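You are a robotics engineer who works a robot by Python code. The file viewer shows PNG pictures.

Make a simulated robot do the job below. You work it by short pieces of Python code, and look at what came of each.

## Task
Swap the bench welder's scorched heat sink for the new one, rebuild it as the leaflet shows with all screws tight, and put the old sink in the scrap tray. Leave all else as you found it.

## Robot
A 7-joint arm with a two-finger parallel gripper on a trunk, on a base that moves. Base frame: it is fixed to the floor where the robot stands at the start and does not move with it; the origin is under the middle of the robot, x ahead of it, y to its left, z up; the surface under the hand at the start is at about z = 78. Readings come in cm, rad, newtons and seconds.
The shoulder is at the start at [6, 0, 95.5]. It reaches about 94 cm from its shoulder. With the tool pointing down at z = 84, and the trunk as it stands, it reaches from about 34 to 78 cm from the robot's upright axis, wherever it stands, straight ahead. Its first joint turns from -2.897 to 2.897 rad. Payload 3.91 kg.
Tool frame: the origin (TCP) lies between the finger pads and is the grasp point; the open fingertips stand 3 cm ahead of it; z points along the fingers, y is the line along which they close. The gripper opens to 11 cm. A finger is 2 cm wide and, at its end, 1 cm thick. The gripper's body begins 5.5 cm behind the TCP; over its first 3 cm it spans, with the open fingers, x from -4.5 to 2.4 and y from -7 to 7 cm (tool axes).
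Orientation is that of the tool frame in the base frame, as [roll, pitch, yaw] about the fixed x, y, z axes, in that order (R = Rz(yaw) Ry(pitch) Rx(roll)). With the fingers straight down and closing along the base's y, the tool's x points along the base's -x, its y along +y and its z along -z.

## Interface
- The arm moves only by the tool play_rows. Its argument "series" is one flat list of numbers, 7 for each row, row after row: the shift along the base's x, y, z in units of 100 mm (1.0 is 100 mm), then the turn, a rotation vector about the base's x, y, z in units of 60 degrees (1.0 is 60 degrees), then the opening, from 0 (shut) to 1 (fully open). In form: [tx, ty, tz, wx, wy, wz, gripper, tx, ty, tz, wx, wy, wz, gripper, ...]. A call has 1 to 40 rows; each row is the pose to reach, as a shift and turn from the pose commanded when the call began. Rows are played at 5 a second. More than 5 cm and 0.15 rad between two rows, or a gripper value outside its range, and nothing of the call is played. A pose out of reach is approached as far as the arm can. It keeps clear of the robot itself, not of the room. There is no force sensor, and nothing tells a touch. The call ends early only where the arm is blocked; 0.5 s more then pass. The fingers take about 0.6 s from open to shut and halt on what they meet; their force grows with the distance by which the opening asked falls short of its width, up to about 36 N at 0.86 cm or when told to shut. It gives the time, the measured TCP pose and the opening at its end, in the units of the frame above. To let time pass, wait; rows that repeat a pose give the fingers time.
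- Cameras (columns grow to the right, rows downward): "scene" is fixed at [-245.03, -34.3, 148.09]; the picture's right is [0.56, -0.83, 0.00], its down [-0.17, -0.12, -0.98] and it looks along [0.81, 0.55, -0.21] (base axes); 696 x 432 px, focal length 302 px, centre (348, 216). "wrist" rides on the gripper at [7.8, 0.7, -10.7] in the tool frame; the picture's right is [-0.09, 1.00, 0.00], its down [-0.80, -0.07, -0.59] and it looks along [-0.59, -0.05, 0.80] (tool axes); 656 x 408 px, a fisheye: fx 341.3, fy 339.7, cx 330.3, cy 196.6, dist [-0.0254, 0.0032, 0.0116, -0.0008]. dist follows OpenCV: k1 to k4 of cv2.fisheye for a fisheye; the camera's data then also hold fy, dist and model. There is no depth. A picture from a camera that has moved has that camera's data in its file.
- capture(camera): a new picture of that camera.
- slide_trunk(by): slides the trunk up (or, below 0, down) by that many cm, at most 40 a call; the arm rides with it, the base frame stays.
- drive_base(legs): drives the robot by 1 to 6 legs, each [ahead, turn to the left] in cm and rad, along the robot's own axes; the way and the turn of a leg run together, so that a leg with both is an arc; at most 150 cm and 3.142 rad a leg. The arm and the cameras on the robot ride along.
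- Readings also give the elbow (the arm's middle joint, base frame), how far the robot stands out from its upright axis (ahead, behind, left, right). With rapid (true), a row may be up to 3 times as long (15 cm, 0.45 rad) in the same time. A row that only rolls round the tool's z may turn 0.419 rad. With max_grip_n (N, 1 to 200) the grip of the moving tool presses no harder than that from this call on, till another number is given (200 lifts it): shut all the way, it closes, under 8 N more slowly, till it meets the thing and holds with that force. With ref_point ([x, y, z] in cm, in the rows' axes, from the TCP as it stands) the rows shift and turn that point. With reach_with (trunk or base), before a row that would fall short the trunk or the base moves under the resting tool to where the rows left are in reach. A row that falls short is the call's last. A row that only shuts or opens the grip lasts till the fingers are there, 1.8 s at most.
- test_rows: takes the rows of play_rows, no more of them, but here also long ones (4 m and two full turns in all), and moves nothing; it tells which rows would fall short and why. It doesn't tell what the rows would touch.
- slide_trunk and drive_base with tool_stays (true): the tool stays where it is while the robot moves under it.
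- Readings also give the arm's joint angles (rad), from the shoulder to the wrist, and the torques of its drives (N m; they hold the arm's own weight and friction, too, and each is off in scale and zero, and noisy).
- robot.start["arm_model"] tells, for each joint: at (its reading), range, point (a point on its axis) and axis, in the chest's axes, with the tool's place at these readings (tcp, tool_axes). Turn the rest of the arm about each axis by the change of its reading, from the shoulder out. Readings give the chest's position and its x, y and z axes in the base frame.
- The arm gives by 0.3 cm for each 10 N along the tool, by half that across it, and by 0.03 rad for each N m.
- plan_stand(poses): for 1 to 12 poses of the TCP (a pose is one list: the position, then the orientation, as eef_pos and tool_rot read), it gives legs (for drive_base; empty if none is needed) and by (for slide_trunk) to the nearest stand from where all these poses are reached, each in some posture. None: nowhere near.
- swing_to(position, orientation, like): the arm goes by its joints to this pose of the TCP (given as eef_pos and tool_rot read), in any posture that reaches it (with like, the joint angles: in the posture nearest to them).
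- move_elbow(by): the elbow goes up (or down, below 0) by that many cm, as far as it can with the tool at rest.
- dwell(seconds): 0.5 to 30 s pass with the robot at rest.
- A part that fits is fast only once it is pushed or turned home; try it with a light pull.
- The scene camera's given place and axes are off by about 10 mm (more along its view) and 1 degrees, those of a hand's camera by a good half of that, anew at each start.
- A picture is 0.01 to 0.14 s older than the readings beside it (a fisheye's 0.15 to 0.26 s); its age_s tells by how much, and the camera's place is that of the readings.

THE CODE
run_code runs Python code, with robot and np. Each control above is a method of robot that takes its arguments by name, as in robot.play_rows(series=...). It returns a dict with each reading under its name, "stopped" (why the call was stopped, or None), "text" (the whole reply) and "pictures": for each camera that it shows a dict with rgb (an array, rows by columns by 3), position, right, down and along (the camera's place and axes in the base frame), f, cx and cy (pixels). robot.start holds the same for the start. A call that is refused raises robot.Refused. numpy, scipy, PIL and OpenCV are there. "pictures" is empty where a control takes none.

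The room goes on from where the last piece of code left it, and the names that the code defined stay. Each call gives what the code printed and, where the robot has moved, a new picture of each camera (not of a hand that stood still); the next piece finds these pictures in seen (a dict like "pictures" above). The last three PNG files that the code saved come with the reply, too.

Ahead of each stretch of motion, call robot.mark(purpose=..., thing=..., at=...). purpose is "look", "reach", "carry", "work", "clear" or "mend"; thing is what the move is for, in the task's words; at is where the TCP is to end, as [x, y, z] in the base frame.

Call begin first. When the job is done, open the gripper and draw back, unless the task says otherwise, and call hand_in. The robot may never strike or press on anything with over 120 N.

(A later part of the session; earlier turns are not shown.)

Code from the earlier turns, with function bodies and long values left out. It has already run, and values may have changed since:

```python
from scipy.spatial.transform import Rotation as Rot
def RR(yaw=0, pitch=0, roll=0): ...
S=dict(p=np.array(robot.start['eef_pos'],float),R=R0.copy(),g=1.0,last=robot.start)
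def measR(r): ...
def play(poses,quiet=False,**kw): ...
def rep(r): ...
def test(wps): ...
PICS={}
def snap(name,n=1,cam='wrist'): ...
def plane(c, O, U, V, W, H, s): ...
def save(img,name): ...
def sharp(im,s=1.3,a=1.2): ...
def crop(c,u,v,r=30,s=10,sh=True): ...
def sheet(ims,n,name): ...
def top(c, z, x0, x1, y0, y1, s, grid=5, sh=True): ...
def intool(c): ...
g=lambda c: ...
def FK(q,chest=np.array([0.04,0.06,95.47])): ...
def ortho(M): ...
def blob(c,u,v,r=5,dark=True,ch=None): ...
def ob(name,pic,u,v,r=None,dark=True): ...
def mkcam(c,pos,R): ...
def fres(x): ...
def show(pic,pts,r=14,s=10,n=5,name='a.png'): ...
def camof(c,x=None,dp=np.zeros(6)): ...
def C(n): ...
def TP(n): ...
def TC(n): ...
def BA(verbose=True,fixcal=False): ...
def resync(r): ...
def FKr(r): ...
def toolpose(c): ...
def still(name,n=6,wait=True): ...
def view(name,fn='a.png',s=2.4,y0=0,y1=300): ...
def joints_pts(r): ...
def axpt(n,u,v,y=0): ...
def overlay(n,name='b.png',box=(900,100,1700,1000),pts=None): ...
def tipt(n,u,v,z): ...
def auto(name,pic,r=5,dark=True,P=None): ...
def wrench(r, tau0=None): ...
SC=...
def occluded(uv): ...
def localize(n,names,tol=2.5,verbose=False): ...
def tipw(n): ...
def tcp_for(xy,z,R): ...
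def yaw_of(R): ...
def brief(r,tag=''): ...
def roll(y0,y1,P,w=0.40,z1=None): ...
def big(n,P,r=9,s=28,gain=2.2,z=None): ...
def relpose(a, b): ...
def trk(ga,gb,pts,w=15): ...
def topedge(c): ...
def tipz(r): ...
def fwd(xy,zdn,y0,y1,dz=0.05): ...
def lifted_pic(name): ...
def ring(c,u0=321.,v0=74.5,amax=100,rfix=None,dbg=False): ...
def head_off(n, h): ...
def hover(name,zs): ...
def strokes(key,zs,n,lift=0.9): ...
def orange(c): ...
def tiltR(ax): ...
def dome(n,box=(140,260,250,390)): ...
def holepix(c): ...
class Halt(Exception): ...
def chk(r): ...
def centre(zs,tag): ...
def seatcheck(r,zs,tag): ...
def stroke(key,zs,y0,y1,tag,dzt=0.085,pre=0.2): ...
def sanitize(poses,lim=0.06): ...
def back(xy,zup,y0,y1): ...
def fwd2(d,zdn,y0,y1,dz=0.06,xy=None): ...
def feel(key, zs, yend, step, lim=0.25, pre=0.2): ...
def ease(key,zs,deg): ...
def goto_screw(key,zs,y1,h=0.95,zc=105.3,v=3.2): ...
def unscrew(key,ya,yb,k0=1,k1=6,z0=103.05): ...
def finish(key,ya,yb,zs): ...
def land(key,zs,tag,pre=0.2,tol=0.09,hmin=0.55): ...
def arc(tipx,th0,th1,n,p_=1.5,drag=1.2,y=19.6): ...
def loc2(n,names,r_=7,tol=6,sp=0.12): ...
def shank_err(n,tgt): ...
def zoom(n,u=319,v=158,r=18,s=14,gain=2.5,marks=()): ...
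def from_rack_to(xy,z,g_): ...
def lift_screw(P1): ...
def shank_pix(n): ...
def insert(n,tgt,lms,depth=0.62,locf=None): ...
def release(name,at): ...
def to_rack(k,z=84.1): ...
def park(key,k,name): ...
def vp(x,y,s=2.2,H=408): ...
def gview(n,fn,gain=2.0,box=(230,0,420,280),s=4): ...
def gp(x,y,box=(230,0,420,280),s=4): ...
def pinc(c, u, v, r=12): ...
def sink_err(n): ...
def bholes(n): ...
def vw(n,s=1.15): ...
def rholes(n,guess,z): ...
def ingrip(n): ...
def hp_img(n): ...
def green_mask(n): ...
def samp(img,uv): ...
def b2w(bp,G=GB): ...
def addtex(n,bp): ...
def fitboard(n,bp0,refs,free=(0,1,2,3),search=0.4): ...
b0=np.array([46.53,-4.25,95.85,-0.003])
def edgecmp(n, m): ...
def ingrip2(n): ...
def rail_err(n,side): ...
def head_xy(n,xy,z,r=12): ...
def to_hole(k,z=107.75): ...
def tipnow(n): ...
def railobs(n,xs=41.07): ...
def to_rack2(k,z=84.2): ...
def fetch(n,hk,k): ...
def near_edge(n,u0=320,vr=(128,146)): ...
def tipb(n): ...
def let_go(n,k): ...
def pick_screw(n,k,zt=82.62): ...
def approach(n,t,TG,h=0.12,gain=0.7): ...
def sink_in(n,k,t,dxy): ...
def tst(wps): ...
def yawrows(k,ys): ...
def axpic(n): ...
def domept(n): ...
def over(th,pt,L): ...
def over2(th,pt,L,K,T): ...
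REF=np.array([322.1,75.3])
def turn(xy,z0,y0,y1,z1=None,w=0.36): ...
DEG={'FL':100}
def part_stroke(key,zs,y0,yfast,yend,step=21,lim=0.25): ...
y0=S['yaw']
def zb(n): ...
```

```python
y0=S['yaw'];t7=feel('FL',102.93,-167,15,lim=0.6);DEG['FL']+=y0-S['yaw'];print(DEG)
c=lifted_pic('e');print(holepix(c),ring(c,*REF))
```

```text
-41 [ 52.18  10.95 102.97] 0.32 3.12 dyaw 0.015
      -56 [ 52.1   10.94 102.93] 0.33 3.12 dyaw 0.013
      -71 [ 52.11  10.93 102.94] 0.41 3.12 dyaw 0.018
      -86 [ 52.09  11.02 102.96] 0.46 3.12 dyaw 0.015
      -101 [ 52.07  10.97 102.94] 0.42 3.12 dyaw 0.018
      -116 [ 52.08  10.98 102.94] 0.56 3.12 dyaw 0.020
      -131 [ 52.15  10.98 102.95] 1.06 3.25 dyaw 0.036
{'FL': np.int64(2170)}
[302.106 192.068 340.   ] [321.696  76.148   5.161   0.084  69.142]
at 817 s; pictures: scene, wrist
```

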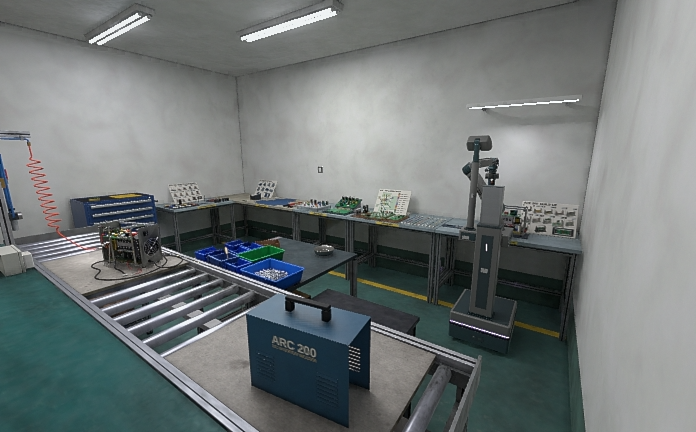

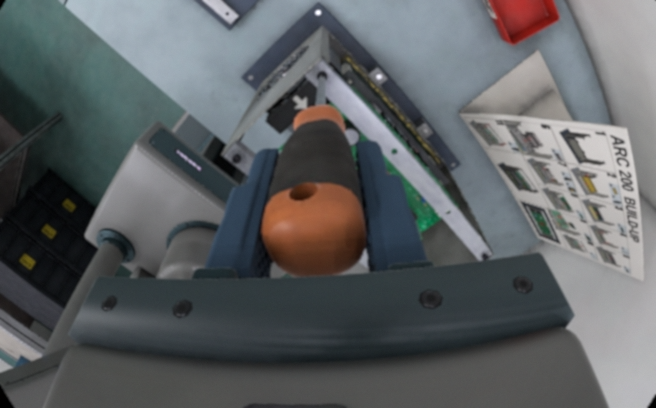

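```python
r=ease('FL',102.93,10);c=lifted_pic('e');print(holepix(c),ring(c,*REF),r['gripper_width'])
for k,ys in [('NL',[-121,-60,0,60,120,140,150]),('NR',[-121,-60,0,60,90,120]),('FR',[-121,-60,0,60,90,120])]:
    print(k,tst([(np.r_[SC['FL'],122.5],RR(-121))]+yawrows(k,ys)+yawrows(k,[0,-90,-130,-160,-190])))
```

```text
eased -0.04 3.23
[301.72  192.176 329.   ] [321.777  75.853   5.075   0.054  79.181] 3.23
NL would fall short: row 5, 6, 7 (row 5: joint 6, 7 at its end (1 is at the shoulder); short by 0.1 cm and 1.344 rad; another posture of the arm reaches the last pose; with reach_with the robot looks for a place from which the rows are in reach)
NR would fall short: row 5, 6 (row 5: joint 6, 7 at its end (1 is at the shoulder); short by 0.1 cm and 0.454 rad; another posture of the arm reaches the last pose; with reach_with the robot looks for a place from which the rows are in reach)
FR would fall short: row 5, 6, 7 (row 5: joint 6, 7 at its end (1 is at the shoulder); short by 0.1 cm and 0.803 rad; another posture of the arm reaches the last pose; with reach_with the robot looks for a place from which the rows are in reach)
at 817 s; pictures: scene, wrist
```

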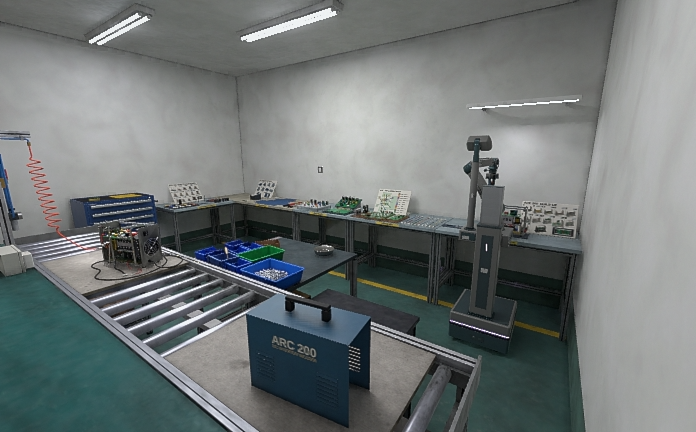

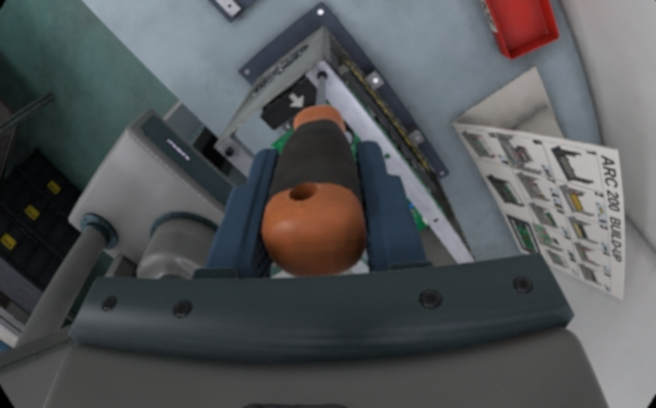

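```python
REF=np.array([321.8,75.65]);TIP=tipt('s10',*REF,17.1);print(TIP)
WMAX=3.30
def chk(r):
    if r['stopped']: raise Halt('stopped')
    if not 3.05<r['gripper_width']<WMAX: raise Halt('opening %s'%r['gripper_width'])
    return r
ZL=103.38
def start_screw(k,y0):
    robot.mark(purpose='reach',thing='screw',at=[SC[k][0],SC[k][1],120.5])
    goto_screw(k,ZL,y0,h=1.0);print(S['last']['joint angles'])
    robot.mark(purpose='work',thing='screw',at=[SC[k][0],SC[k][1],120.05])
    r=land(k,ZL,k);ok=seatcheck(r,ZL,'down');return r,ok
HOV=[]
SC['NL']=np.array([41.15,10.98])
r,ok=start_screw('NL',140);print(ok)
sheet(HOV+[crop(PICS['e'],322,74,14,10)],5,'b.png')
```

```text
[ 0.131  0.025 17.1  ]
[1.639, 0.398, 2.332, 1.951, -0.284, 1.478, -1.677]
NL h 0.81 uv [319.939  72.066] d [0.183 0.047] fit [ 4.898  0.072 61.791] hole [302.626 191.98  353.   ]
NL h 0.64 uv [321.7    73.072] d [ 0.045 -0.028] fit [ 4.822  0.05  62.426] hole [302.588 192.045 354.   ]
down t 823.9 tip [ 41.137  11.04  103.503] dyaw -0.004 w 3.23 q7 -1.681 tau [-0.5, -1.85, 2.07, -4.19, -0.18, 0.02, 0.03]
    down z 103.50 ring [321.5  76. ] tau7 0.03 w 3.23 t 823.9
True
at 824 s; pictures: scene, wrist, b.png
```

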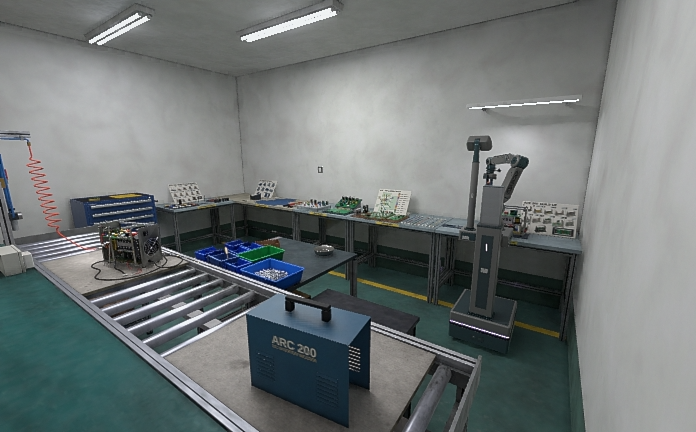

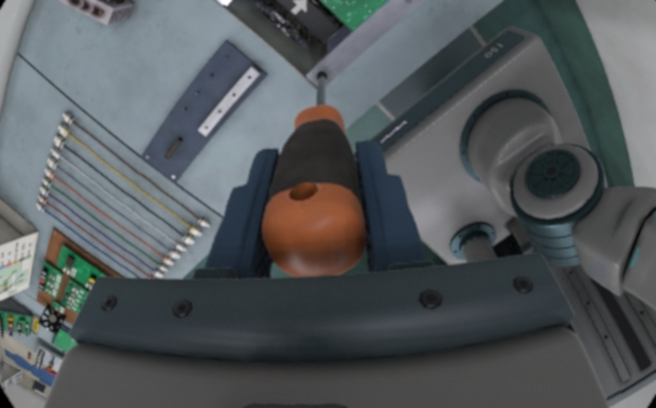

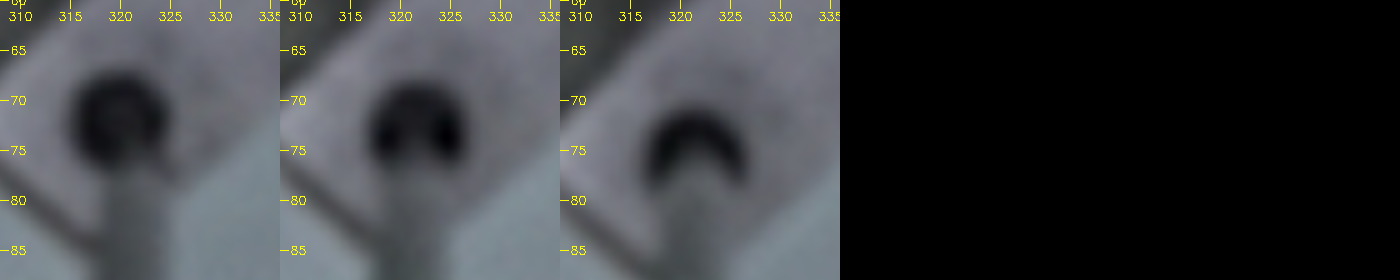

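```python
def run_down(k,y0,y1,n=5):
    t7=feel(k,ZL,y0-70,35,lim=0.25)
    if t7: raise Halt('torque at start')
    r=chk(play(sanitize(turn(SC[k],ZL-0.2,S['yaw'],y1,ZL-0.25)),quiet=True));S['yaw']=y1;DEG[k]=y0-y1
    ok=seatcheck(r,ZL-0.05,k);zs=ZL-0.05;print(r['joint angles'])
    for i in range(n):
        if not ok or abs(r['joint torques'][6])>0.15: raise Halt('check')
        r,ok=stroke(k,zs,y0,y1,k,dzt=0.07);DEG[k]+=y0-y1;zs-=0.055;print(DEG[k],ok,r['joint angles'])
    return zs
zs=run_down('NL',140,-137)
sheet(HOV[-5:]+[crop(PICS['e'],322,74,14,10)],6,'b.png')
```

```text
105 [ 41.19  11.03 103.46] -0.05 3.23 dyaw 0.003
      70 [ 41.21  10.98 103.33] -0.08 3.23 dyaw 0.005
    NL z 103.35 ring [321.8  75.7] tau7 0.03 w 3.23 t 828.3
[1.899, 0.323, 2.47, 1.977, -0.19, 1.415, 3.023]
NL h 0.83 uv [320.132  73.096] d [0.1   0.109] fit [ 4.89  0.05 63.99] hole [302.792 192.097 361.   ]
    NL z 103.23 ring [322.   75.4] tau7 0.04 w 3.23 t 836.5
554 True [1.908, 0.318, 2.477, 1.981, -0.19, 1.414, 3.018]
NL h 0.79 uv [320.881  73.175] d [0.06  0.059] fit [ 4.953  0.1   58.816] hole [302.729 192.133 361.   ]
    NL z 103.18 ring [321.9  75.5] tau7 -0.06 w 3.23 t 844.6
831 True [1.902, 0.316, 2.473, 1.979, -0.19, 1.417, 3.023]
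NL h 0.78 uv [319.98   73.607] d [0.089 0.139] fit [ 4.911  0.074 63.088] hole [302.901 192.138 363.   ]
    NL z 103.13 ring [321.8  74.7] tau7 0.06 w 3.23 t 852.8
1108 True [1.892, 0.316, 2.463, 1.979, -0.192, 1.415, 3.023]
NL h 0.76 uv [319.927  73.177] d [0.12  0.111] fit [ 4.987  0.052 64.161] hole [302.92  192.382 361.   ]
    NL z 103.02 ring [321.8  74.8] tau7 0.01 w 3.23 t 860.9
1385 True [1.923, 0.307, 2.482, 1.981, -0.183, 1.412, 3.011]
NL h 0.94 uv [320.168  72.931] d [0.09  0.119] fit [ 4.969  0.034 65.424] hole [303.081 192.247 369.   ]
    NL z 103.03 ring [321.9  74.5] tau7 0.0 w 3.23 t 868.9
1662 True [1.887, 0.321, 2.457, 1.984, -0.194, 1.412, 3.021]
at 869 s; pictures: scene, wrist, b.png
```

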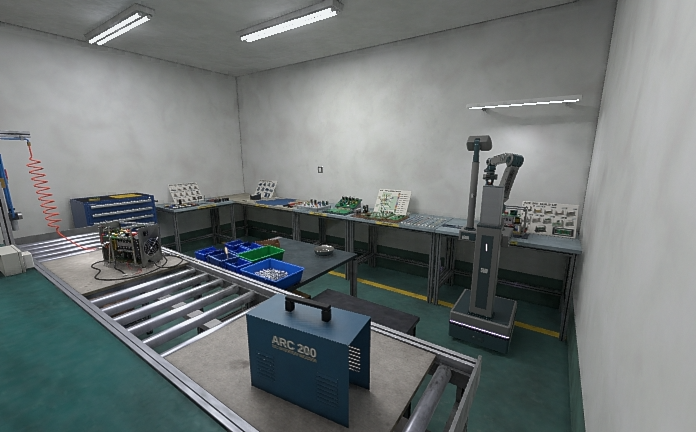

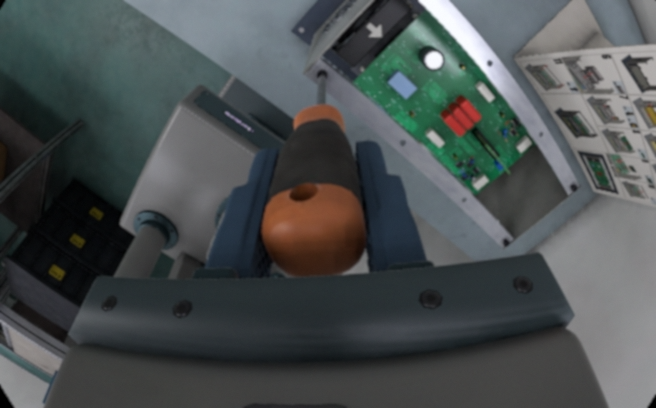

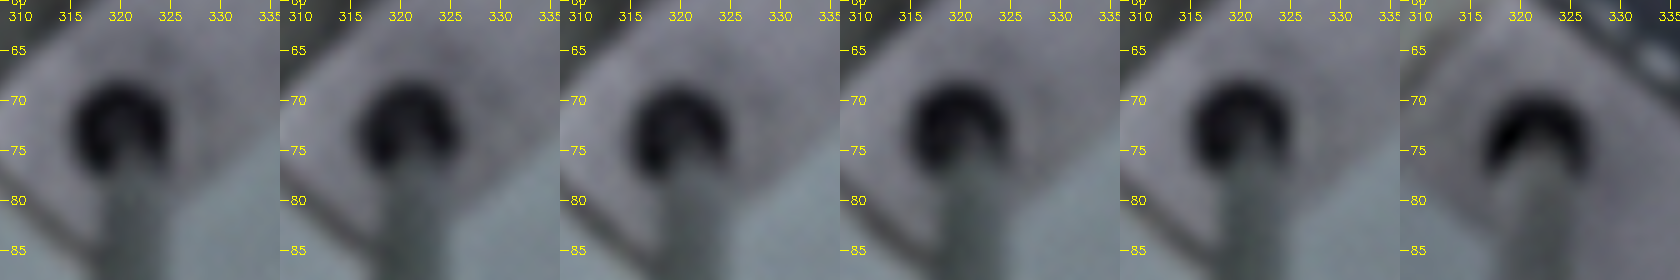

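```python
REF=np.array([321.85,74.9]);TIP=tipt('s10',*REF,17.1);print(TIP)
def tq(n=3):
    return np.mean([robot.capture(camera='wrist')['joint torques'][6] for i in range(n)])
try: print(tq(3))
except Exception as e: print('no torques in capture',e)
def seg(k,zs,y,pre=0.2):
    d=S['yaw']-y;r=play(sanitize(turn(SC[k],zs-pre,S['yaw'],y)),quiet=True);S['yaw']=y;DEG[k]+=d;t7=r['joint torques'][6]
    print('     ',y,'cum',DEG[k],np.round(tipz(r),2),t7,r['gripper_width'],'dyaw %.3f'%Rot.from_matrix(measR(r)@S['R'].T).as_rotvec()[2],'q7',r['joint angles'][6]);return r,t7
r,ok=stroke('NL',103.03,140,10,'NL',dzt=0.07);DEG['NL']+=130;print(ok,tq())
if ok and r['joint torques'][6]<0.1:
    r,t7=seg('NL',102.99,-115);print(tq())
```

```text
[ 0.197  0.035 17.1  ]
no torques in capture 'joint torques'
NL h 0.79 uv [320.316  73.351] d [0.038 0.153] fit [ 4.977  0.032 68.948] hole [303.105 192.434 380.   ]
    NL z 102.96 ring [321.7  74.5] tau7 0.01 w 3.23 t 875.7
Traceback (most recent call last):
  File "code195", line 10, in <module>
    r,ok=stroke('NL',103.03,140,10,'NL',dzt=0.07);DEG['NL']+=130;print(ok,tq())
                                                                          ~~^^
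  File "code195", line 4, in tq
    return np.mean([robot.capture(camera='wrist')['joint torques'][6] for i in range(n)])
                    ~~~~~~~~~~~~~~~~~~~~~~~~~~~~~^^^^^^^^^^^^^^^^^
KeyError: 'joint torques'
at 876 s; pictures: scene, wrist
```

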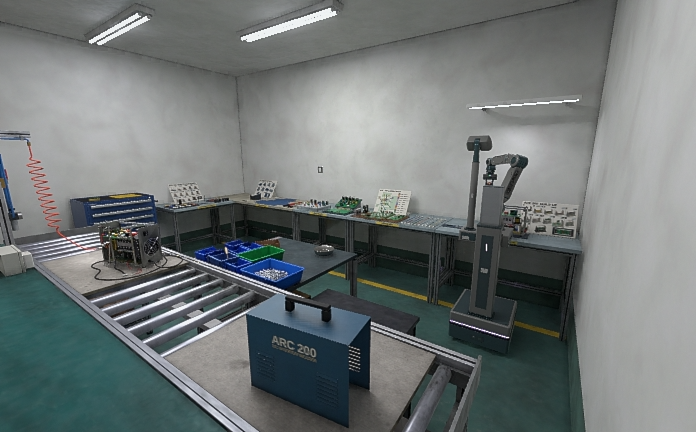

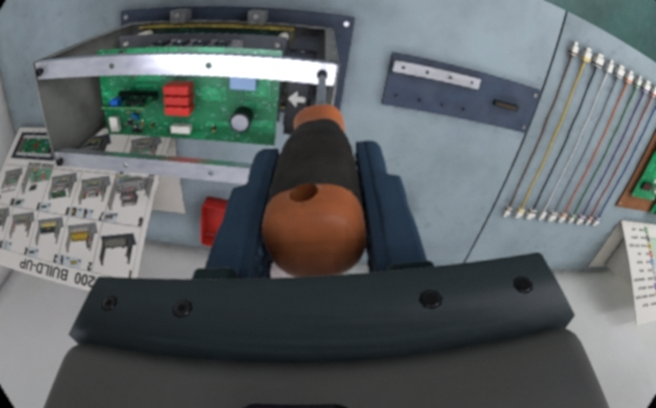

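```python
def tighten(k,zs,y0,y1,t_last=0.0):
    ends=[];t7=t_last
    while True:
        if t7>0.09: ends.append(DEG[k]+(0.53-t7)/0.0022)
        rem=(np.mean(ends)-DEG[k]) if ends else 200
        step=125 if not ends else (float(np.clip(rem-35-45/np.sqrt(len(ends)),6,110)) if rem>-40 else 8)
        step=round(step)
        if S['yaw']-y1<min(step,15):
            if t7>0.09: ease(k,zs,3)
            ys=S['yaw']+277 if S['yaw']+277<=y0+8 else S['yaw']+187
            r,ok=stroke(k,zs,ys,ys-16,k,dzt=0.07);DEG[k]+=9
            if not ok: raise Halt('not seated')
            t7=r['joint torques'][6]
        else:
            r,t7=seg(k,zs,max(S['yaw']-step,y1))
        if t7>0.72: break
        chk(r)
        if DEG[k]>2600: raise Halt('no stop')
    print(k,'stop at',DEG[k],'torque',t7,'w',r['gripper_width']);return r
r=tighten('NL',102.96,160,-115)
c=lifted_pic('e');print(holepix(c),ring(c,*REF))
```

```text
-115 cum 1917 [ 41.11  10.93 103.01] 0.06 3.23 dyaw -0.003 q7 2.676
NL h 0.90 uv [320.438  72.354] d [0.03  0.125] fit [ 4.866  0.092 63.623] hole [303.226 192.59  390.   ]
    NL z 102.94 ring [321.9  74.2] tau7 0.03 w 3.23 t 883.0
      21 cum 2051 [ 41.27  10.99 102.9 ] 0.29 3.23 dyaw 0.012 q7 0.354
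      -8 cum 2080 [ 41.21  10.95 102.96] 0.36 3.23 dyaw 0.013 q7 0.86
      -20 cum 2092 [ 41.25  10.97 102.86] 0.37 3.23 dyaw 0.016 q7 1.054
      -28 cum 2100 [ 41.19  10.9  102.97] 0.38 3.23 dyaw 0.010 q7 1.201
      -34 cum 2106 [ 41.16  10.96 102.96] 0.41 3.23 dyaw 0.015 q7 1.304
      -40 cum 2112 [ 41.19  10.85 103.01] 0.41 3.23 dyaw 0.010 q7 1.415
      -46 cum 2118 [ 41.16  10.82 102.99] 0.39 3.23 dyaw 0.011 q7 1.506
      -52 cum 2124 [ 41.21  10.84 102.95] 0.54 3.23 dyaw 0.018 q7 1.621
      -58 cum 2130 [ 41.17  10.76 102.91] 0.4 3.23 dyaw 0.014 q7 1.717
      -64 cum 2136 [ 41.19  10.84 102.94] 0.5 3.23 dyaw 0.013 q7 1.841
      -70 cum 2142 [ 41.13  10.91 102.89] 0.57 3.23 dyaw 0.012 q7 1.936
      -76 cum 2148 [ 41.11  10.97 102.89] 0.49 3.23 dyaw 0.010 q7 2.044
      -82 cum 2154 [ 41.15  10.96 102.9 ] 0.53 3.23 dyaw 0.014 q7 2.15
      -88 cum 2160 [ 41.16  10.93 102.96] 0.54 3.23 dyaw 0.017 q7 2.239
      -94 cum 2166 [ 41.11  10.85 102.93] 1.15 3.28 dyaw 0.037 q7 2.34
NL stop at 2166 torque 1.15 w 3.28
[300.165 191.505 303.   ] [321.455  73.664   5.058   0.066  92.972]
at 894 s; pictures: scene, wrist
```

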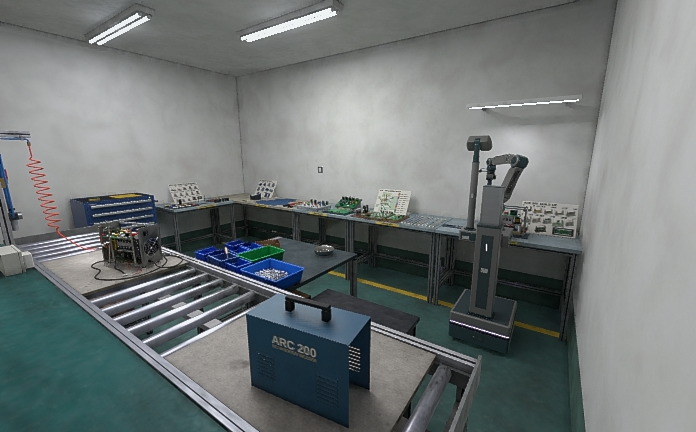

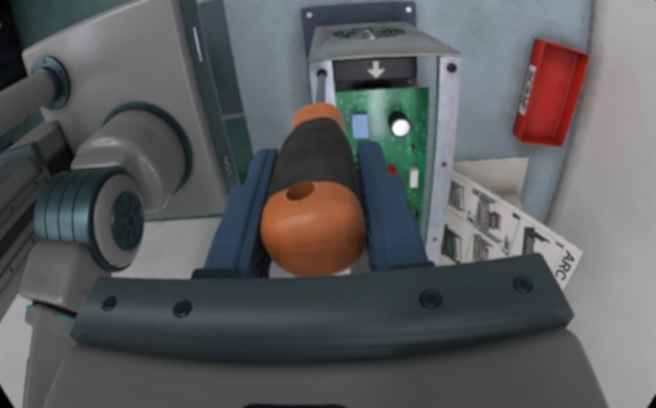

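```python
r=ease('NL',102.93,4);c=lifted_pic('e');f=ring(c,*REF);print(holepix(c),f)
REF=np.array([f[0],f[1]-f[2]+4.9]);TIP=tipt('s10',*REF,17.1);print(REF,TIP)
WMAX=3.36
def turn(xy,z0,y0,y1,z1=None,w=0.38):
    n=int(np.ceil(abs(np.radians(y1-y0))/w));z1=z0 if z1 is None else z1
    o=np.linalg.norm(TIP[:2]);Tm=np.r_[TIP[:2]*min(1,0.15/max(o,1e-6)),TIP[2]]
    return [(np.r_[xy,z0+(z1-z0)*i/n]-RR(y0+(y1-y0)*i/n)@Tm,RR(y0+(y1-y0)*i/n),0) for i in range(1,n+1)]
def back(xy,zup,y0,y1):
    Pf=tcp_for(xy,zup,RR(y1));Pm=S['p'].copy();Pm[2]=zup+TIP[2]-0.45
    ps=[(S['p']*0.5+Pm*0.5,S['R'],0),(Pm,S['R'],0),(Pf,S['R'],0)]+roll(y0,y1,Pf)
    r=play(sanitize(ps),quiet=True);S['yaw']=y1;return r
HOV=[];SC['NR']=np.array([40.98,-18.43])
robot.mark(purpose='reach',thing='screw',at=[SC['NR'][0],SC['NR'][1],120.5])
goto_screw('NR',ZL,105,h=1.0);print(S['last']['joint angles'],S['last']['elbow'])
```

```text
eased 0.05 3.28
[300.028 191.163 288.   ] [321.455  73.432   5.062   0.061  96.257]
[321.455  73.27 ] [ 0.342  0.016 17.1  ]
[1.847, 0.864, 2.157, 1.869, -0.705, 1.78, -1.485] [8.56, -27.31, 131.56]
at 899 s; pictures: scene, wrist
```

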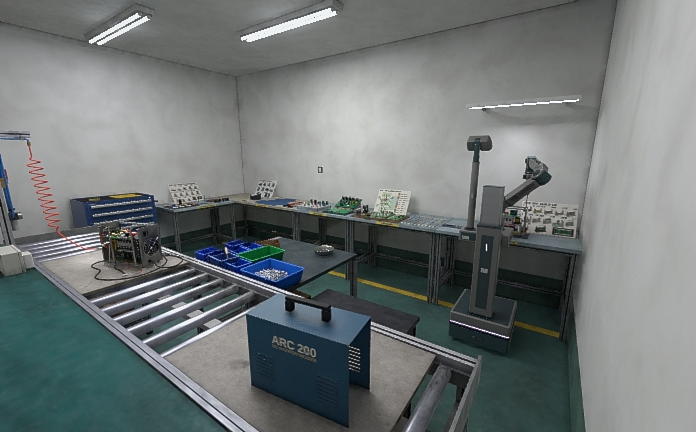

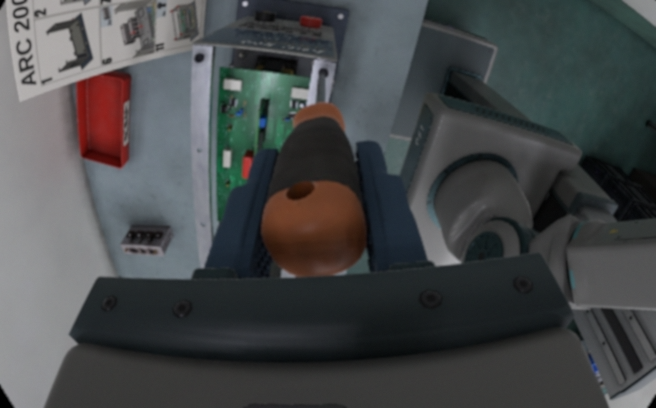

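```python
robot.mark(purpose='work',thing='screw',at=[SC['NR'][0],SC['NR'][1],120.05])
HOV.clear()
r=land('NR',ZL,'NR');ok=seatcheck(r,ZL,'down');print(ok)
sheet(HOV+[crop(PICS['e'],322,74,14,10)],5,'a.png')
```

```text
NR h 0.99 uv [322.475  73.095] d [-0.112  0.236] fit [ 4.909  0.063 93.692] hole [300.112 191.267 285.   ]
NR h 0.86 uv [321.168  70.369] d [ 0.042 -0.024] fit [ 4.751  0.072 98.355] hole [300.234 191.252 290.   ]
down t 901.5 tip [ 40.987 -18.471 103.4  ] dyaw -0.002 w 3.28 q7 -1.546 tau [-0.38, -10.11, 4.8, -4.1, 0.35, 0.16, -0.06]
    down z 103.40 ring [321.6  73. ] tau7 -0.06 w 3.28 t 901.5
True
at 901 s; pictures: scene, wrist, a.png
```

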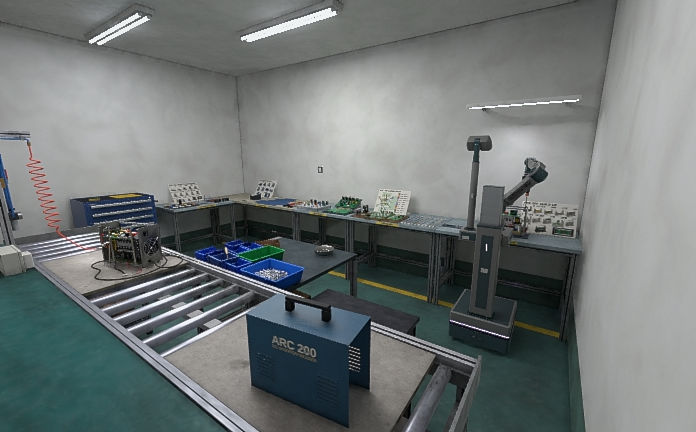

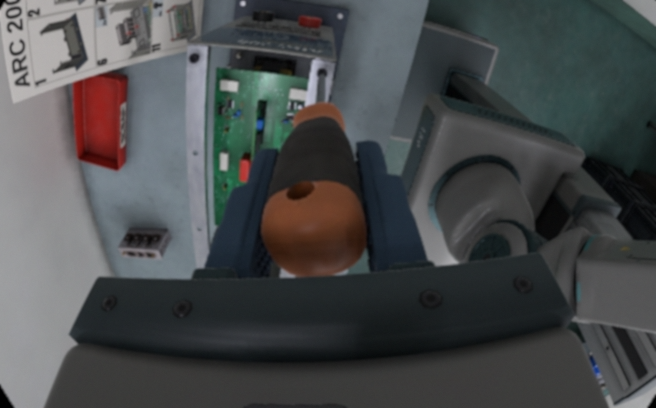

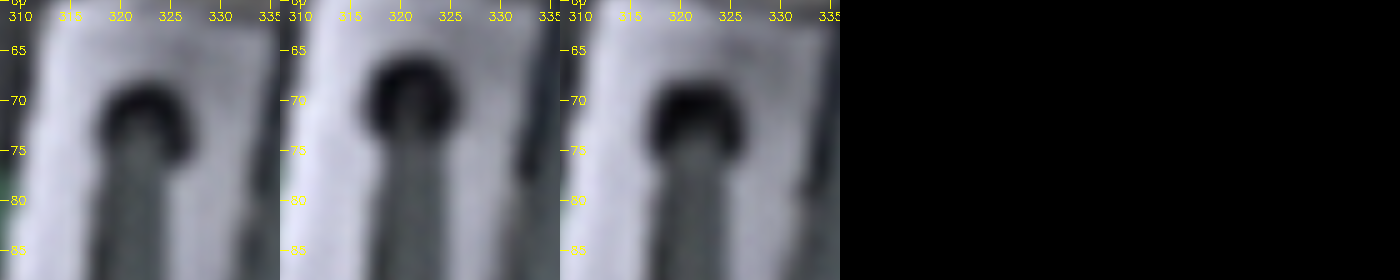

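```python
k='NR'
try:
    t7=feel(k,ZL,105-70,35,lim=0.25)
    if t7: raise Halt('torque at start')
    r=chk(play(sanitize(turn(SC[k],ZL-0.2,S['yaw'],-127,ZL-0.25)),quiet=True));S['yaw']=-127;DEG[k]=232
    ok=seatcheck(r,ZL-0.05,k);zs=ZL-0.05;print(r['joint angles'])
    if not ok or abs(r['joint torques'][6])>0.15: raise Halt('check')
    r,ok=stroke(k,zs,150,-127,k,dzt=0.07);DEG[k]+=277;zs-=0.055;print(DEG[k],ok,r['joint angles'])
except Halt as e: print('HALT',e)
sheet(HOV+[crop(PICS['e'],322,74,14,10)],5,'a.png')
```

```text
70 [ 40.98 -18.41 103.33] 0.02 3.28 dyaw -0.001
      35 [ 40.92 -18.43 103.3 ] 0.03 3.28 dyaw -0.009
    NR z 103.27 ring [321.2  73.6] tau7 0.05 w 3.28 t 905.5
[2.431, 0.328, 2.124, 1.892, -0.283, 1.436, 1.981]
NR h 0.81 uv [320.328  70.893] d [0.053 0.091] fit [ 4.91   0.04  63.996] hole [300.151 191.203 291.   ]
    NR z 103.19 ring [321.3  74. ] tau7 0.01 w 3.31 t 913.5
509 True [2.412, 0.342, 2.114, 1.894, -0.293, 1.44, 1.991]
at 913 s; pictures: scene, wrist, a.png
```

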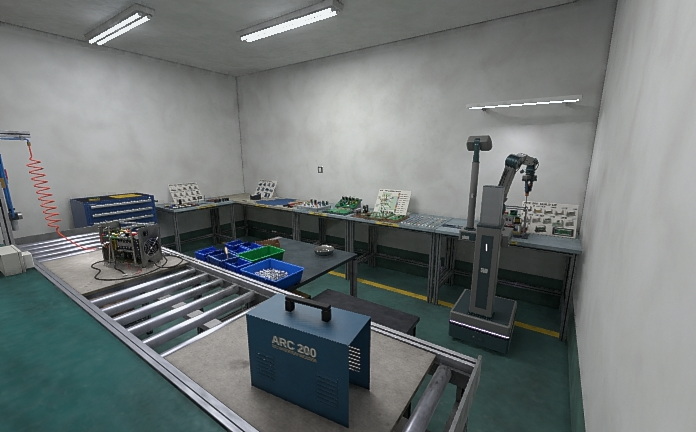

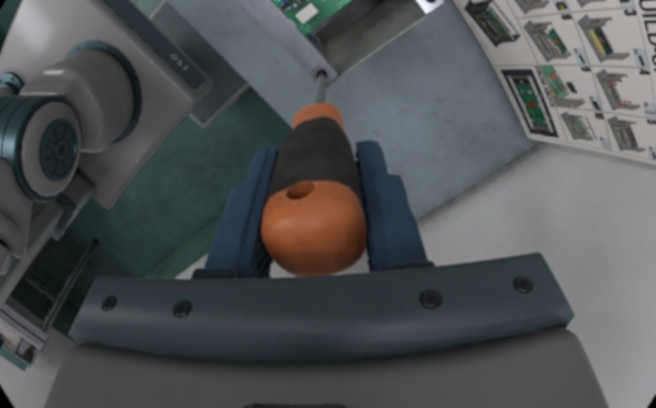

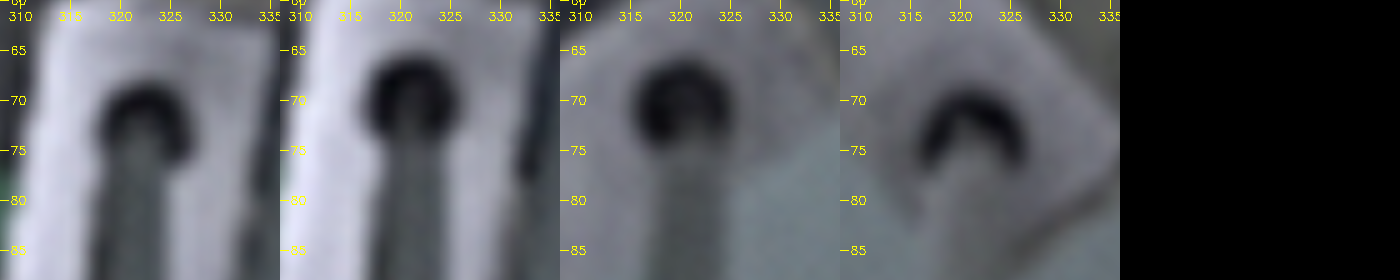

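```python
try:
    for i in range(4):
        if not ok or abs(r['joint torques'][6])>0.15: raise Halt('check')
        r,ok=stroke(k,zs,150,-127,k,dzt=0.07);DEG[k]+=277;zs-=0.055;print(DEG[k],ok,r['joint angles'])
except Halt as e: print('HALT',e)
print(zs)
sheet(HOV[-4:]+[crop(PICS['e'],322,74,14,10)],5,'a.png')
```

```text
NR h 0.93 uv [318.501  70.45 ] d [0.151 0.208] fit [ 4.858  0.115 59.861] hole [300.163 191.021 283.   ]
    NR z 103.18 ring [321.3  74. ] tau7 -0.06 w 3.31 t 921.5
786 True [2.426, 0.328, 2.114, 1.894, -0.278, 1.435, 1.974]
NR h 0.92 uv [319.842  69.831] d [0.131 0.085] fit [ 4.771  0.082 59.511] hole [300.189 191.014 281.   ]
    NR z 103.06 ring [321.3  74.2] tau7 -0.04 w 3.31 t 929.6
1063 True [2.431, 0.332, 2.121, 1.897, -0.281, 1.431, 1.972]
NR h 0.90 uv [318.92   71.172] d [0.08  0.214] fit [ 4.956  0.067 62.349] hole [300.207 190.986 280.   ]
    NR z 103.02 ring [321.4  73.6] tau7 -0.01 w 3.31 t 937.4
1340 True [2.436, 0.337, 2.129, 1.904, -0.286, 1.426, 1.979]
NR h 0.85 uv [319.148  70.233] d [0.149 0.141] fit [ 4.948  0.048 64.127] hole [300.187 191.149 289.   ]
    NR z 102.98 ring [321.5  73.7] tau7 -0.06 w 3.31 t 945.4
1617 True [2.403, 0.34, 2.101, 1.897, -0.291, 1.433, 1.993]
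103.05499999999996
at 945 s; pictures: scene, wrist, a.png
```

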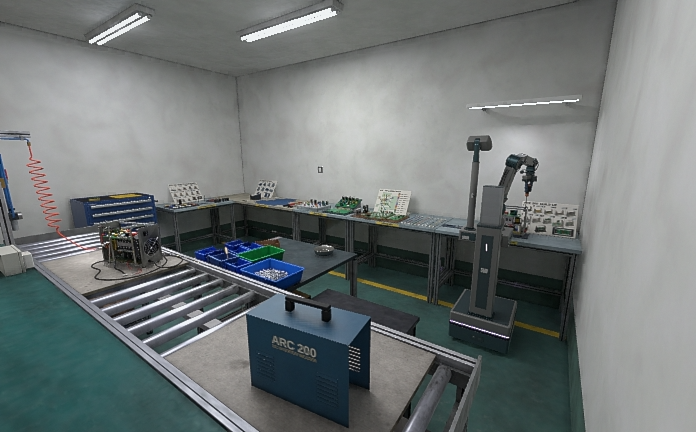

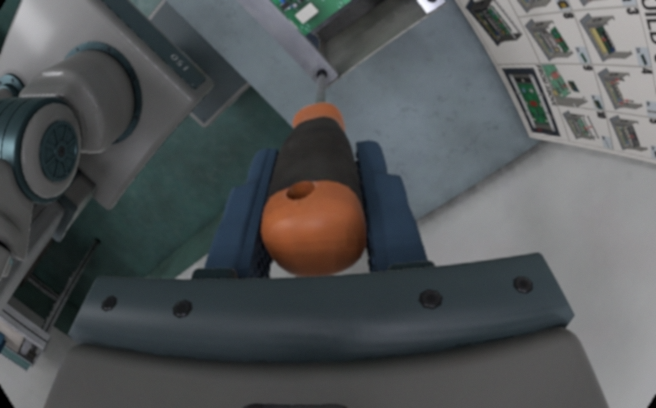

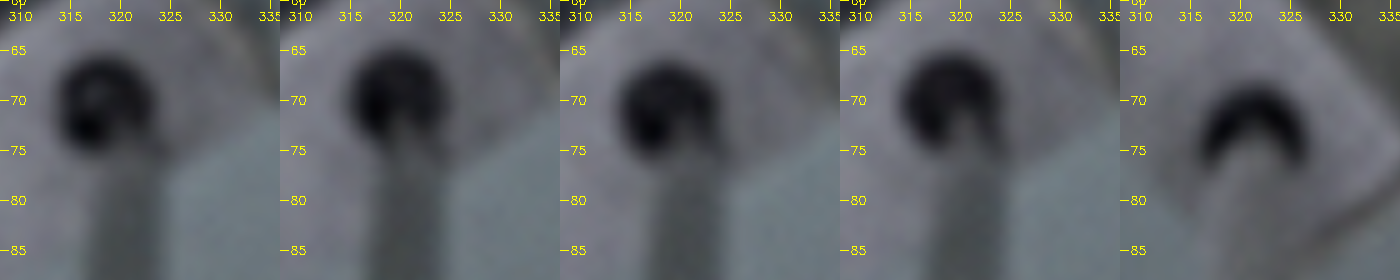

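```python
try:
    r,ok=stroke(k,102.99,150,10,k,dzt=0.07);DEG[k]+=140;print(DEG[k],ok)
    if not ok or r['joint torques'][6]>0.15: raise Halt('check')
    r,t7=seg(k,102.96,-127);chk(r)
    if t7>0.15: raise Halt('early')
    r,ok=stroke(k,102.94,150,50,k,dzt=0.07);DEG[k]+=100;print(DEG[k],ok)
except Halt as e: print('HALT',e)
sheet(HOV[-2:]+[crop(PICS['e'],322,74,14,10)],5,'a.png')
```

```text
NR h 0.84 uv [319.825  70.123] d [0.125 0.088] fit [ 4.926  0.061 66.367] hole [300.15  191.129 287.   ]
    NR z 102.95 ring [321.5  74.2] tau7 -0.05 w 3.31 t 952.1
1757 True
      -127 cum 1894 [ 41.   -18.29 102.9 ] 0.07 3.31 dyaw -0.003 q7 1.983
NR h 0.90 uv [318.273  69.312] d [0.248 0.163] fit [ 4.976  0.063 67.526] hole [300.254 190.882 279.   ]
    NR z 102.93 ring [321.4  74.3] tau7 0.28 w 3.31 t 960.1
1994 True
at 960 s; pictures: scene, wrist, a.png
```

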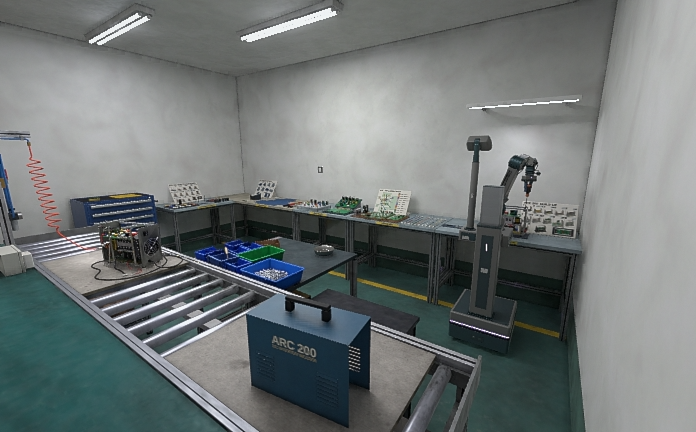

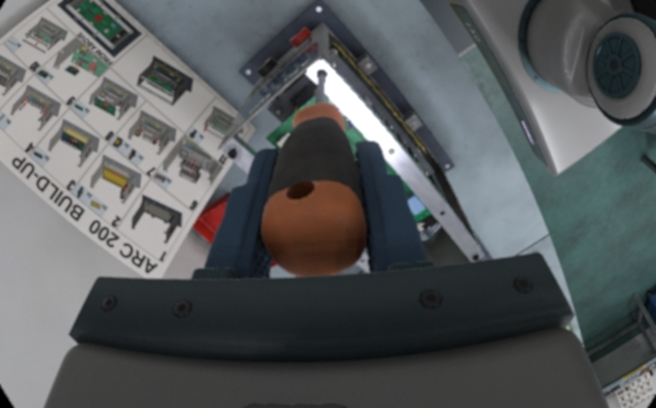

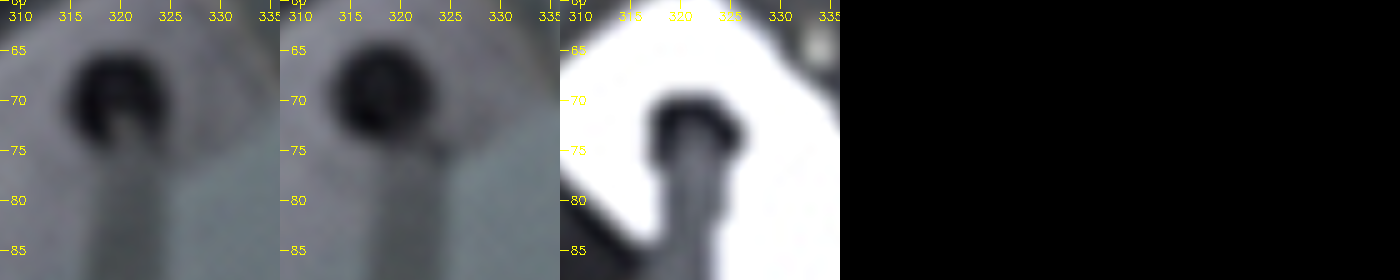

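```python
try:
    r=tighten(k,102.94,150,-127,t_last=0.28)
    c=lifted_pic('e');print(ring(c,*REF),holepix(c))
except Halt as e: print('HALT',e)
sheet([crop(PICS['e'],322,74,14,10)],5,'a.png')
```

```text
16 cum 2028 [ 40.97 -18.5  102.91] 0.33 3.31 dyaw 0.005 q7 -0.522
      -2 cum 2046 [ 40.9  -18.5  102.87] 0.26 3.31 dyaw 0.010 q7 -0.199
      -27 cum 2071 [ 40.91 -18.33 102.91] 0.44 3.31 dyaw 0.014 q7 0.241
      -33 cum 2077 [ 40.92 -18.32 102.91] 0.42 3.31 dyaw 0.018 q7 0.34
      -39 cum 2083 [ 40.89 -18.34 102.87] 0.43 3.31 dyaw 0.017 q7 0.422
      -45 cum 2089 [ 40.91 -18.36 102.92] 0.42 3.31 dyaw 0.016 q7 0.546
      -51 cum 2095 [ 40.91 -18.33 102.91] 0.46 3.31 dyaw 0.017 q7 0.637
      -57 cum 2101 [ 40.9  -18.3  102.89] 0.47 3.31 dyaw 0.015 q7 0.754
      -63 cum 2107 [ 40.9  -18.34 102.89] 0.52 3.31 dyaw 0.020 q7 0.841
      -69 cum 2113 [ 41.01 -18.39 102.88] 0.49 3.31 dyaw 0.017 q7 0.969
      -75 cum 2119 [ 40.96 -18.34 102.9 ] 0.55 3.31 dyaw 0.013 q7 1.058
      -81 cum 2125 [ 40.99 -18.39 102.91] 0.4 3.31 dyaw 0.014 q7 1.182
      -87 cum 2131 [ 41.   -18.33 102.92] 1.16 3.31 dyaw 0.036 q7 1.255
NR stop at 2131 torque 1.16 w 3.31
[321.43   74.593   5.107   0.044  96.94 ] [300.078 191.482 307.   ]
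at 968 s; pictures: scene, wrist, a.png
```

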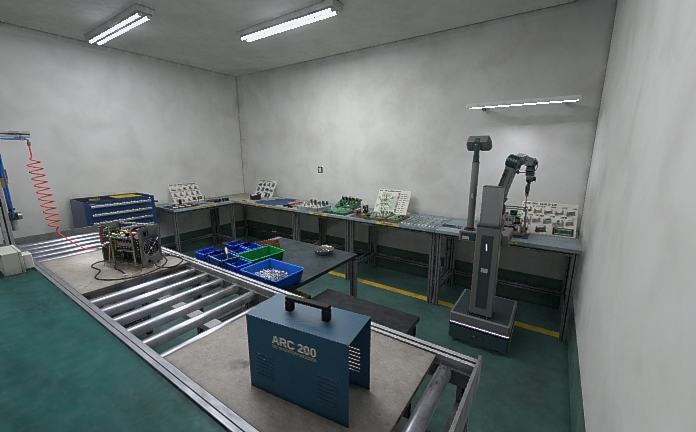

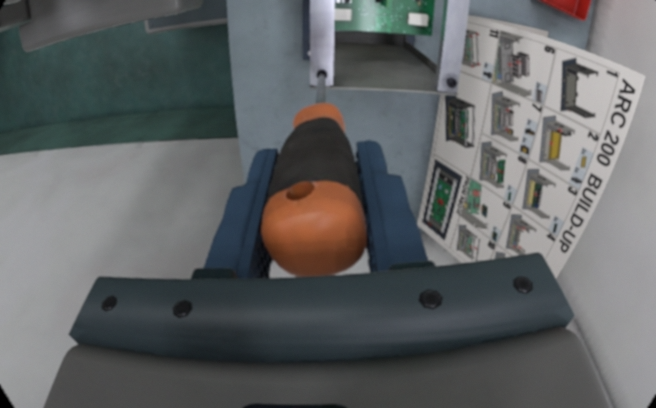

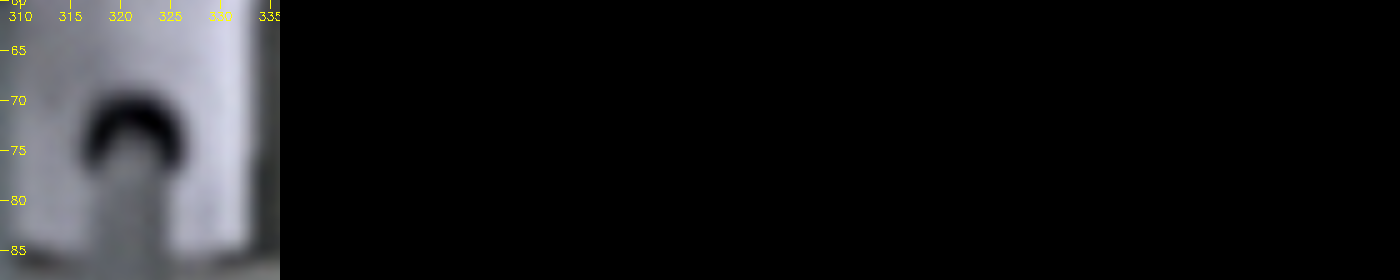

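```python
ease('NR',102.92,3)
f=ring(lifted_pic('e'),*REF);print(f);REF=np.array([f[0],f[1]-f[2]+4.9]);TIP=tipt('s10',*REF,17.1);print(REF,TIP)
HOV.clear()
try:
    r,ok=start_screw('FR',150);print(ok)
except Halt as e: print('HALT',e)
sheet(HOV+[crop(PICS['e'],322,74,14,10)],5,'a.png')
```

```text
eased 0.0 3.28
[321.429  74.558   5.123   0.046  93.387]
[321.429  74.335] [ 0.249  0.005 17.1  ]
[1.503, 0.78, 1.847, 1.597, -0.754, 1.742, -2.335]
FR h 0.96 uv [318.903  71.687] d [0.11  0.199] fit [ 4.984  0.087 62.811] hole [299.856 191.372 285.   ]
FR h 0.78 uv [321.816  72.095] d [-0.024 -0.009] fit [ 4.874  0.081 59.267] hole [299.912 191.357 283.   ]
down t 975.7 tip [ 51.974 -18.424 103.434] dyaw -0.002 w 3.28 q7 -2.32 tau [-0.79, -12.37, 5.7, -3.54, 0.3, -0.21, -0.05]
    down z 103.43 ring [321.4  74.1] tau7 -0.05 w 3.28 t 975.7
True
at 976 s; pictures: scene, wrist, a.png
```

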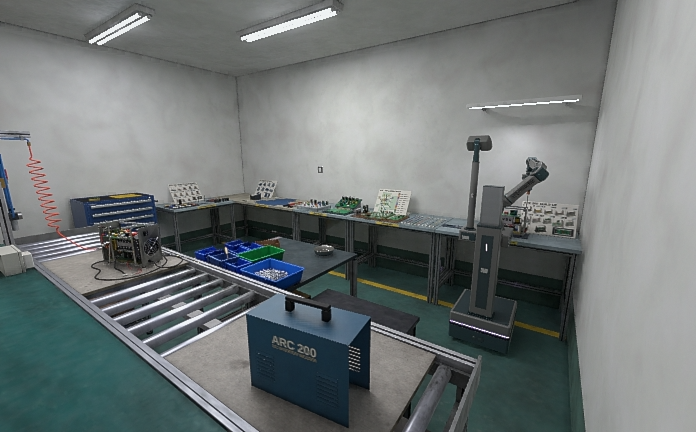

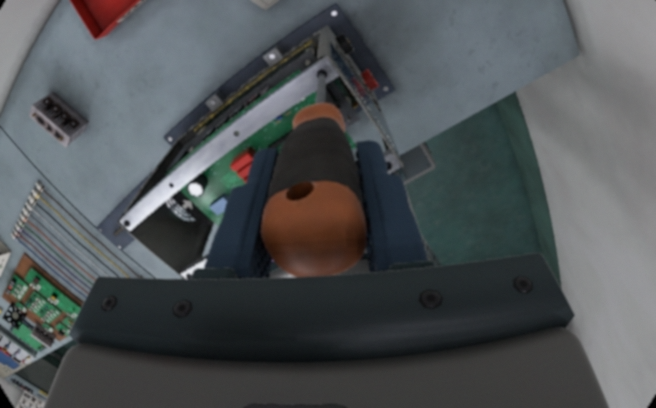

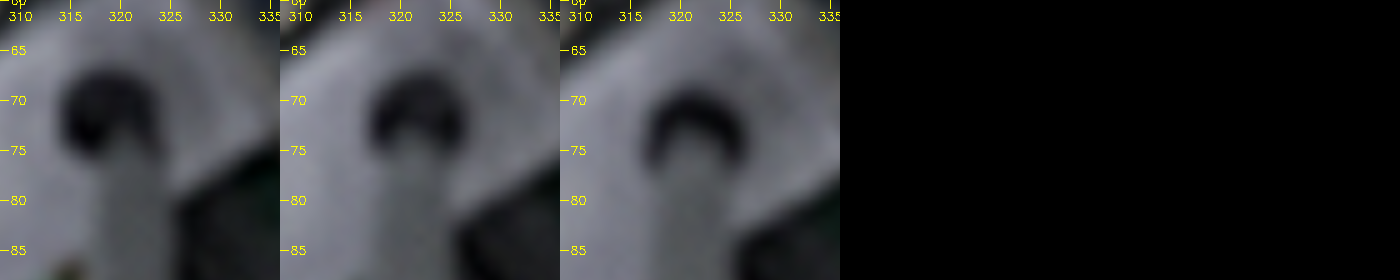

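```python
k='FR';SC[k]=np.array([51.98,-18.45])
try:
    zs=run_down(k,150,-127,n=5);print(zs,DEG)
except Halt as e: print('HALT',e)
sheet(HOV[-4:]+[crop(PICS['e'],322,74,14,10)],5,'a.png')
```

```text
115 [ 52.03 -18.39 103.27] 0.04 3.28 dyaw 0.001
      80 [ 52.08 -18.47 103.28] 0.0 3.28 dyaw -0.008
    FR z 103.24 ring [321.6  74.4] tau7 -0.01 w 3.28 t 979.8
[1.164, 0.161, 0.819, 1.616, -0.117, 1.419, 1.885]
FR h 0.94 uv [319.994  72.409] d [0.004 0.155] fit [ 4.792  0.088 64.685] hole [299.968 191.351 282.   ]
    FR z 103.18 ring [321.5  73.8] tau7 0.01 w 3.28 t 987.7
554 True [1.159, 0.159, 0.817, 1.62, -0.122, 1.417, 1.89]
FR h 0.89 uv [320.044  69.849] d [0.197 0.015] fit [ 4.918  0.059 57.994] hole [299.954 191.385 283.   ]
    FR z 103.13 ring [321.6  73.9] tau7 0.02 w 3.28 t 995.7
831 True [1.084, 0.145, 0.723, 1.625, -0.101, 1.408, 1.871]
FR h 0.84 uv [321.432  70.189] d [ 0.122 -0.07 ] fit [ 4.775  0.124 62.625] hole [299.94  191.282 284.   ]
    FR z 103.04 ring [321.6  73.8] tau7 -0.02 w 3.28 t 1004.2
1108 True [1.103, 0.145, 0.742, 1.628, -0.101, 1.407, 1.871]
FR h 0.92 uv [321.241  69.881] d [ 0.135 -0.062] fit [ 4.725  0.078 63.058] hole [300.021 191.243 284.   ]
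    FR z 103.04 ring [321.6  73.8] tau7 -0.05 w 3.28 t 1012.4
1385 True [1.091, 0.145, 0.731, 1.627, -0.103, 1.407, 1.869]
FR h 0.85 uv [320.102  70.529] d [0.158 0.035] fit [ 4.808  0.068 67.614] hole [300.    191.244 283.   ]
    FR z 103.34 ring [322.5  74.3] tau7 0.05 w 3.28 t 1020.5
1662 False [1.007, 0.136, 0.628, 1.62, -0.075, 1.412, 1.843]
103.05499999999996 {'FL': np.int64(2170), 'NL': 2166, 'NR': 2131, 'FR': 1662}
at 1020 s; pictures: scene, wrist, a.png
```

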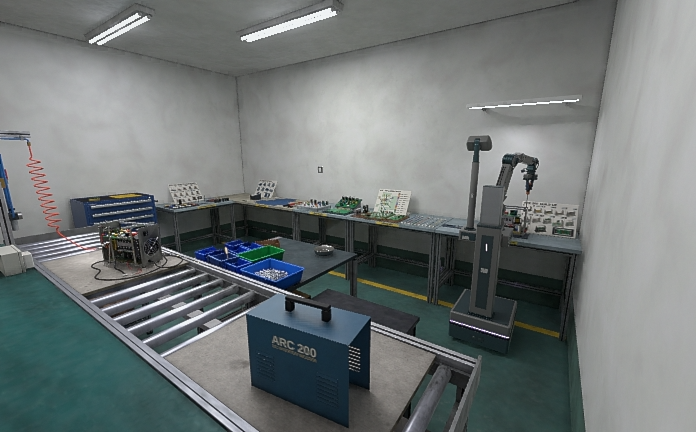

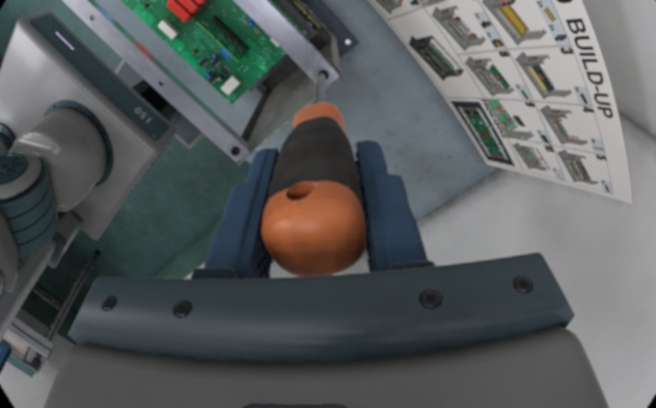

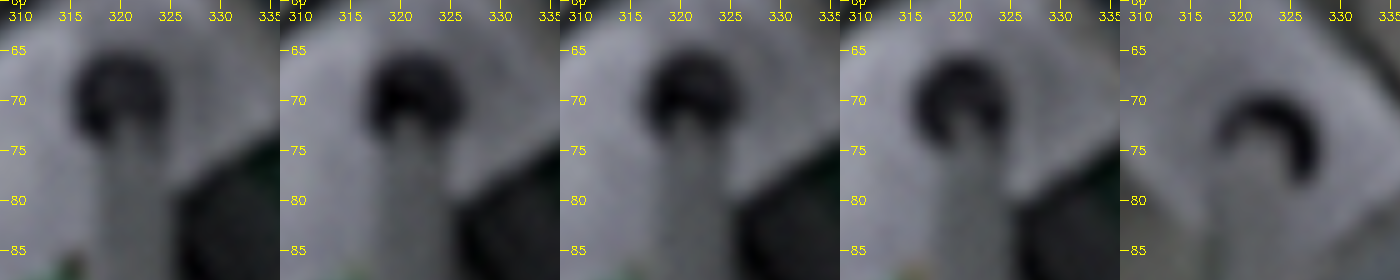

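```python
print(holepix(PICS['e']))
DEG[k]=1385
def stroke(key,zs,y0,y1,tag,dzt=0.085,pre=0.2):
    xy=SC[key]
    chk(back(xy,zs+0.9,S['yaw'],y0))
    d=centre(zs,tag)
    r=chk(fwd2(0.7*d,zs-pre,y0,y1,dz=dzt*(y1-y0)/360,xy=xy))
    return r,seatcheck(r,zs+dzt*(y1-y0)/360,tag)
try:
    r,ok=stroke(k,103.08,150,-127,k,dzt=0.07);DEG[k]+=277;print(DEG[k],ok,r['joint angles'])
except Halt as e: print('HALT',e)
sheet(HOV[-1:]+[crop(PICS['e'],322,74,14,10)],5,'a.png')
```

```text
[298.617 192.186 264.   ]
FR h 0.93 uv [320.826  69.595] d [ 0.174 -0.049] fit [ 4.91   0.063 64.918] hole [299.972 191.225 284.   ]
    FR z 102.95 ring [321.5  73.8] tau7 0.13 w 3.28 t 1028.5
1662 True [0.969, 0.127, 0.586, 1.634, -0.077, 1.398, 1.843]
at 1028 s; pictures: scene, wrist, a.png
```

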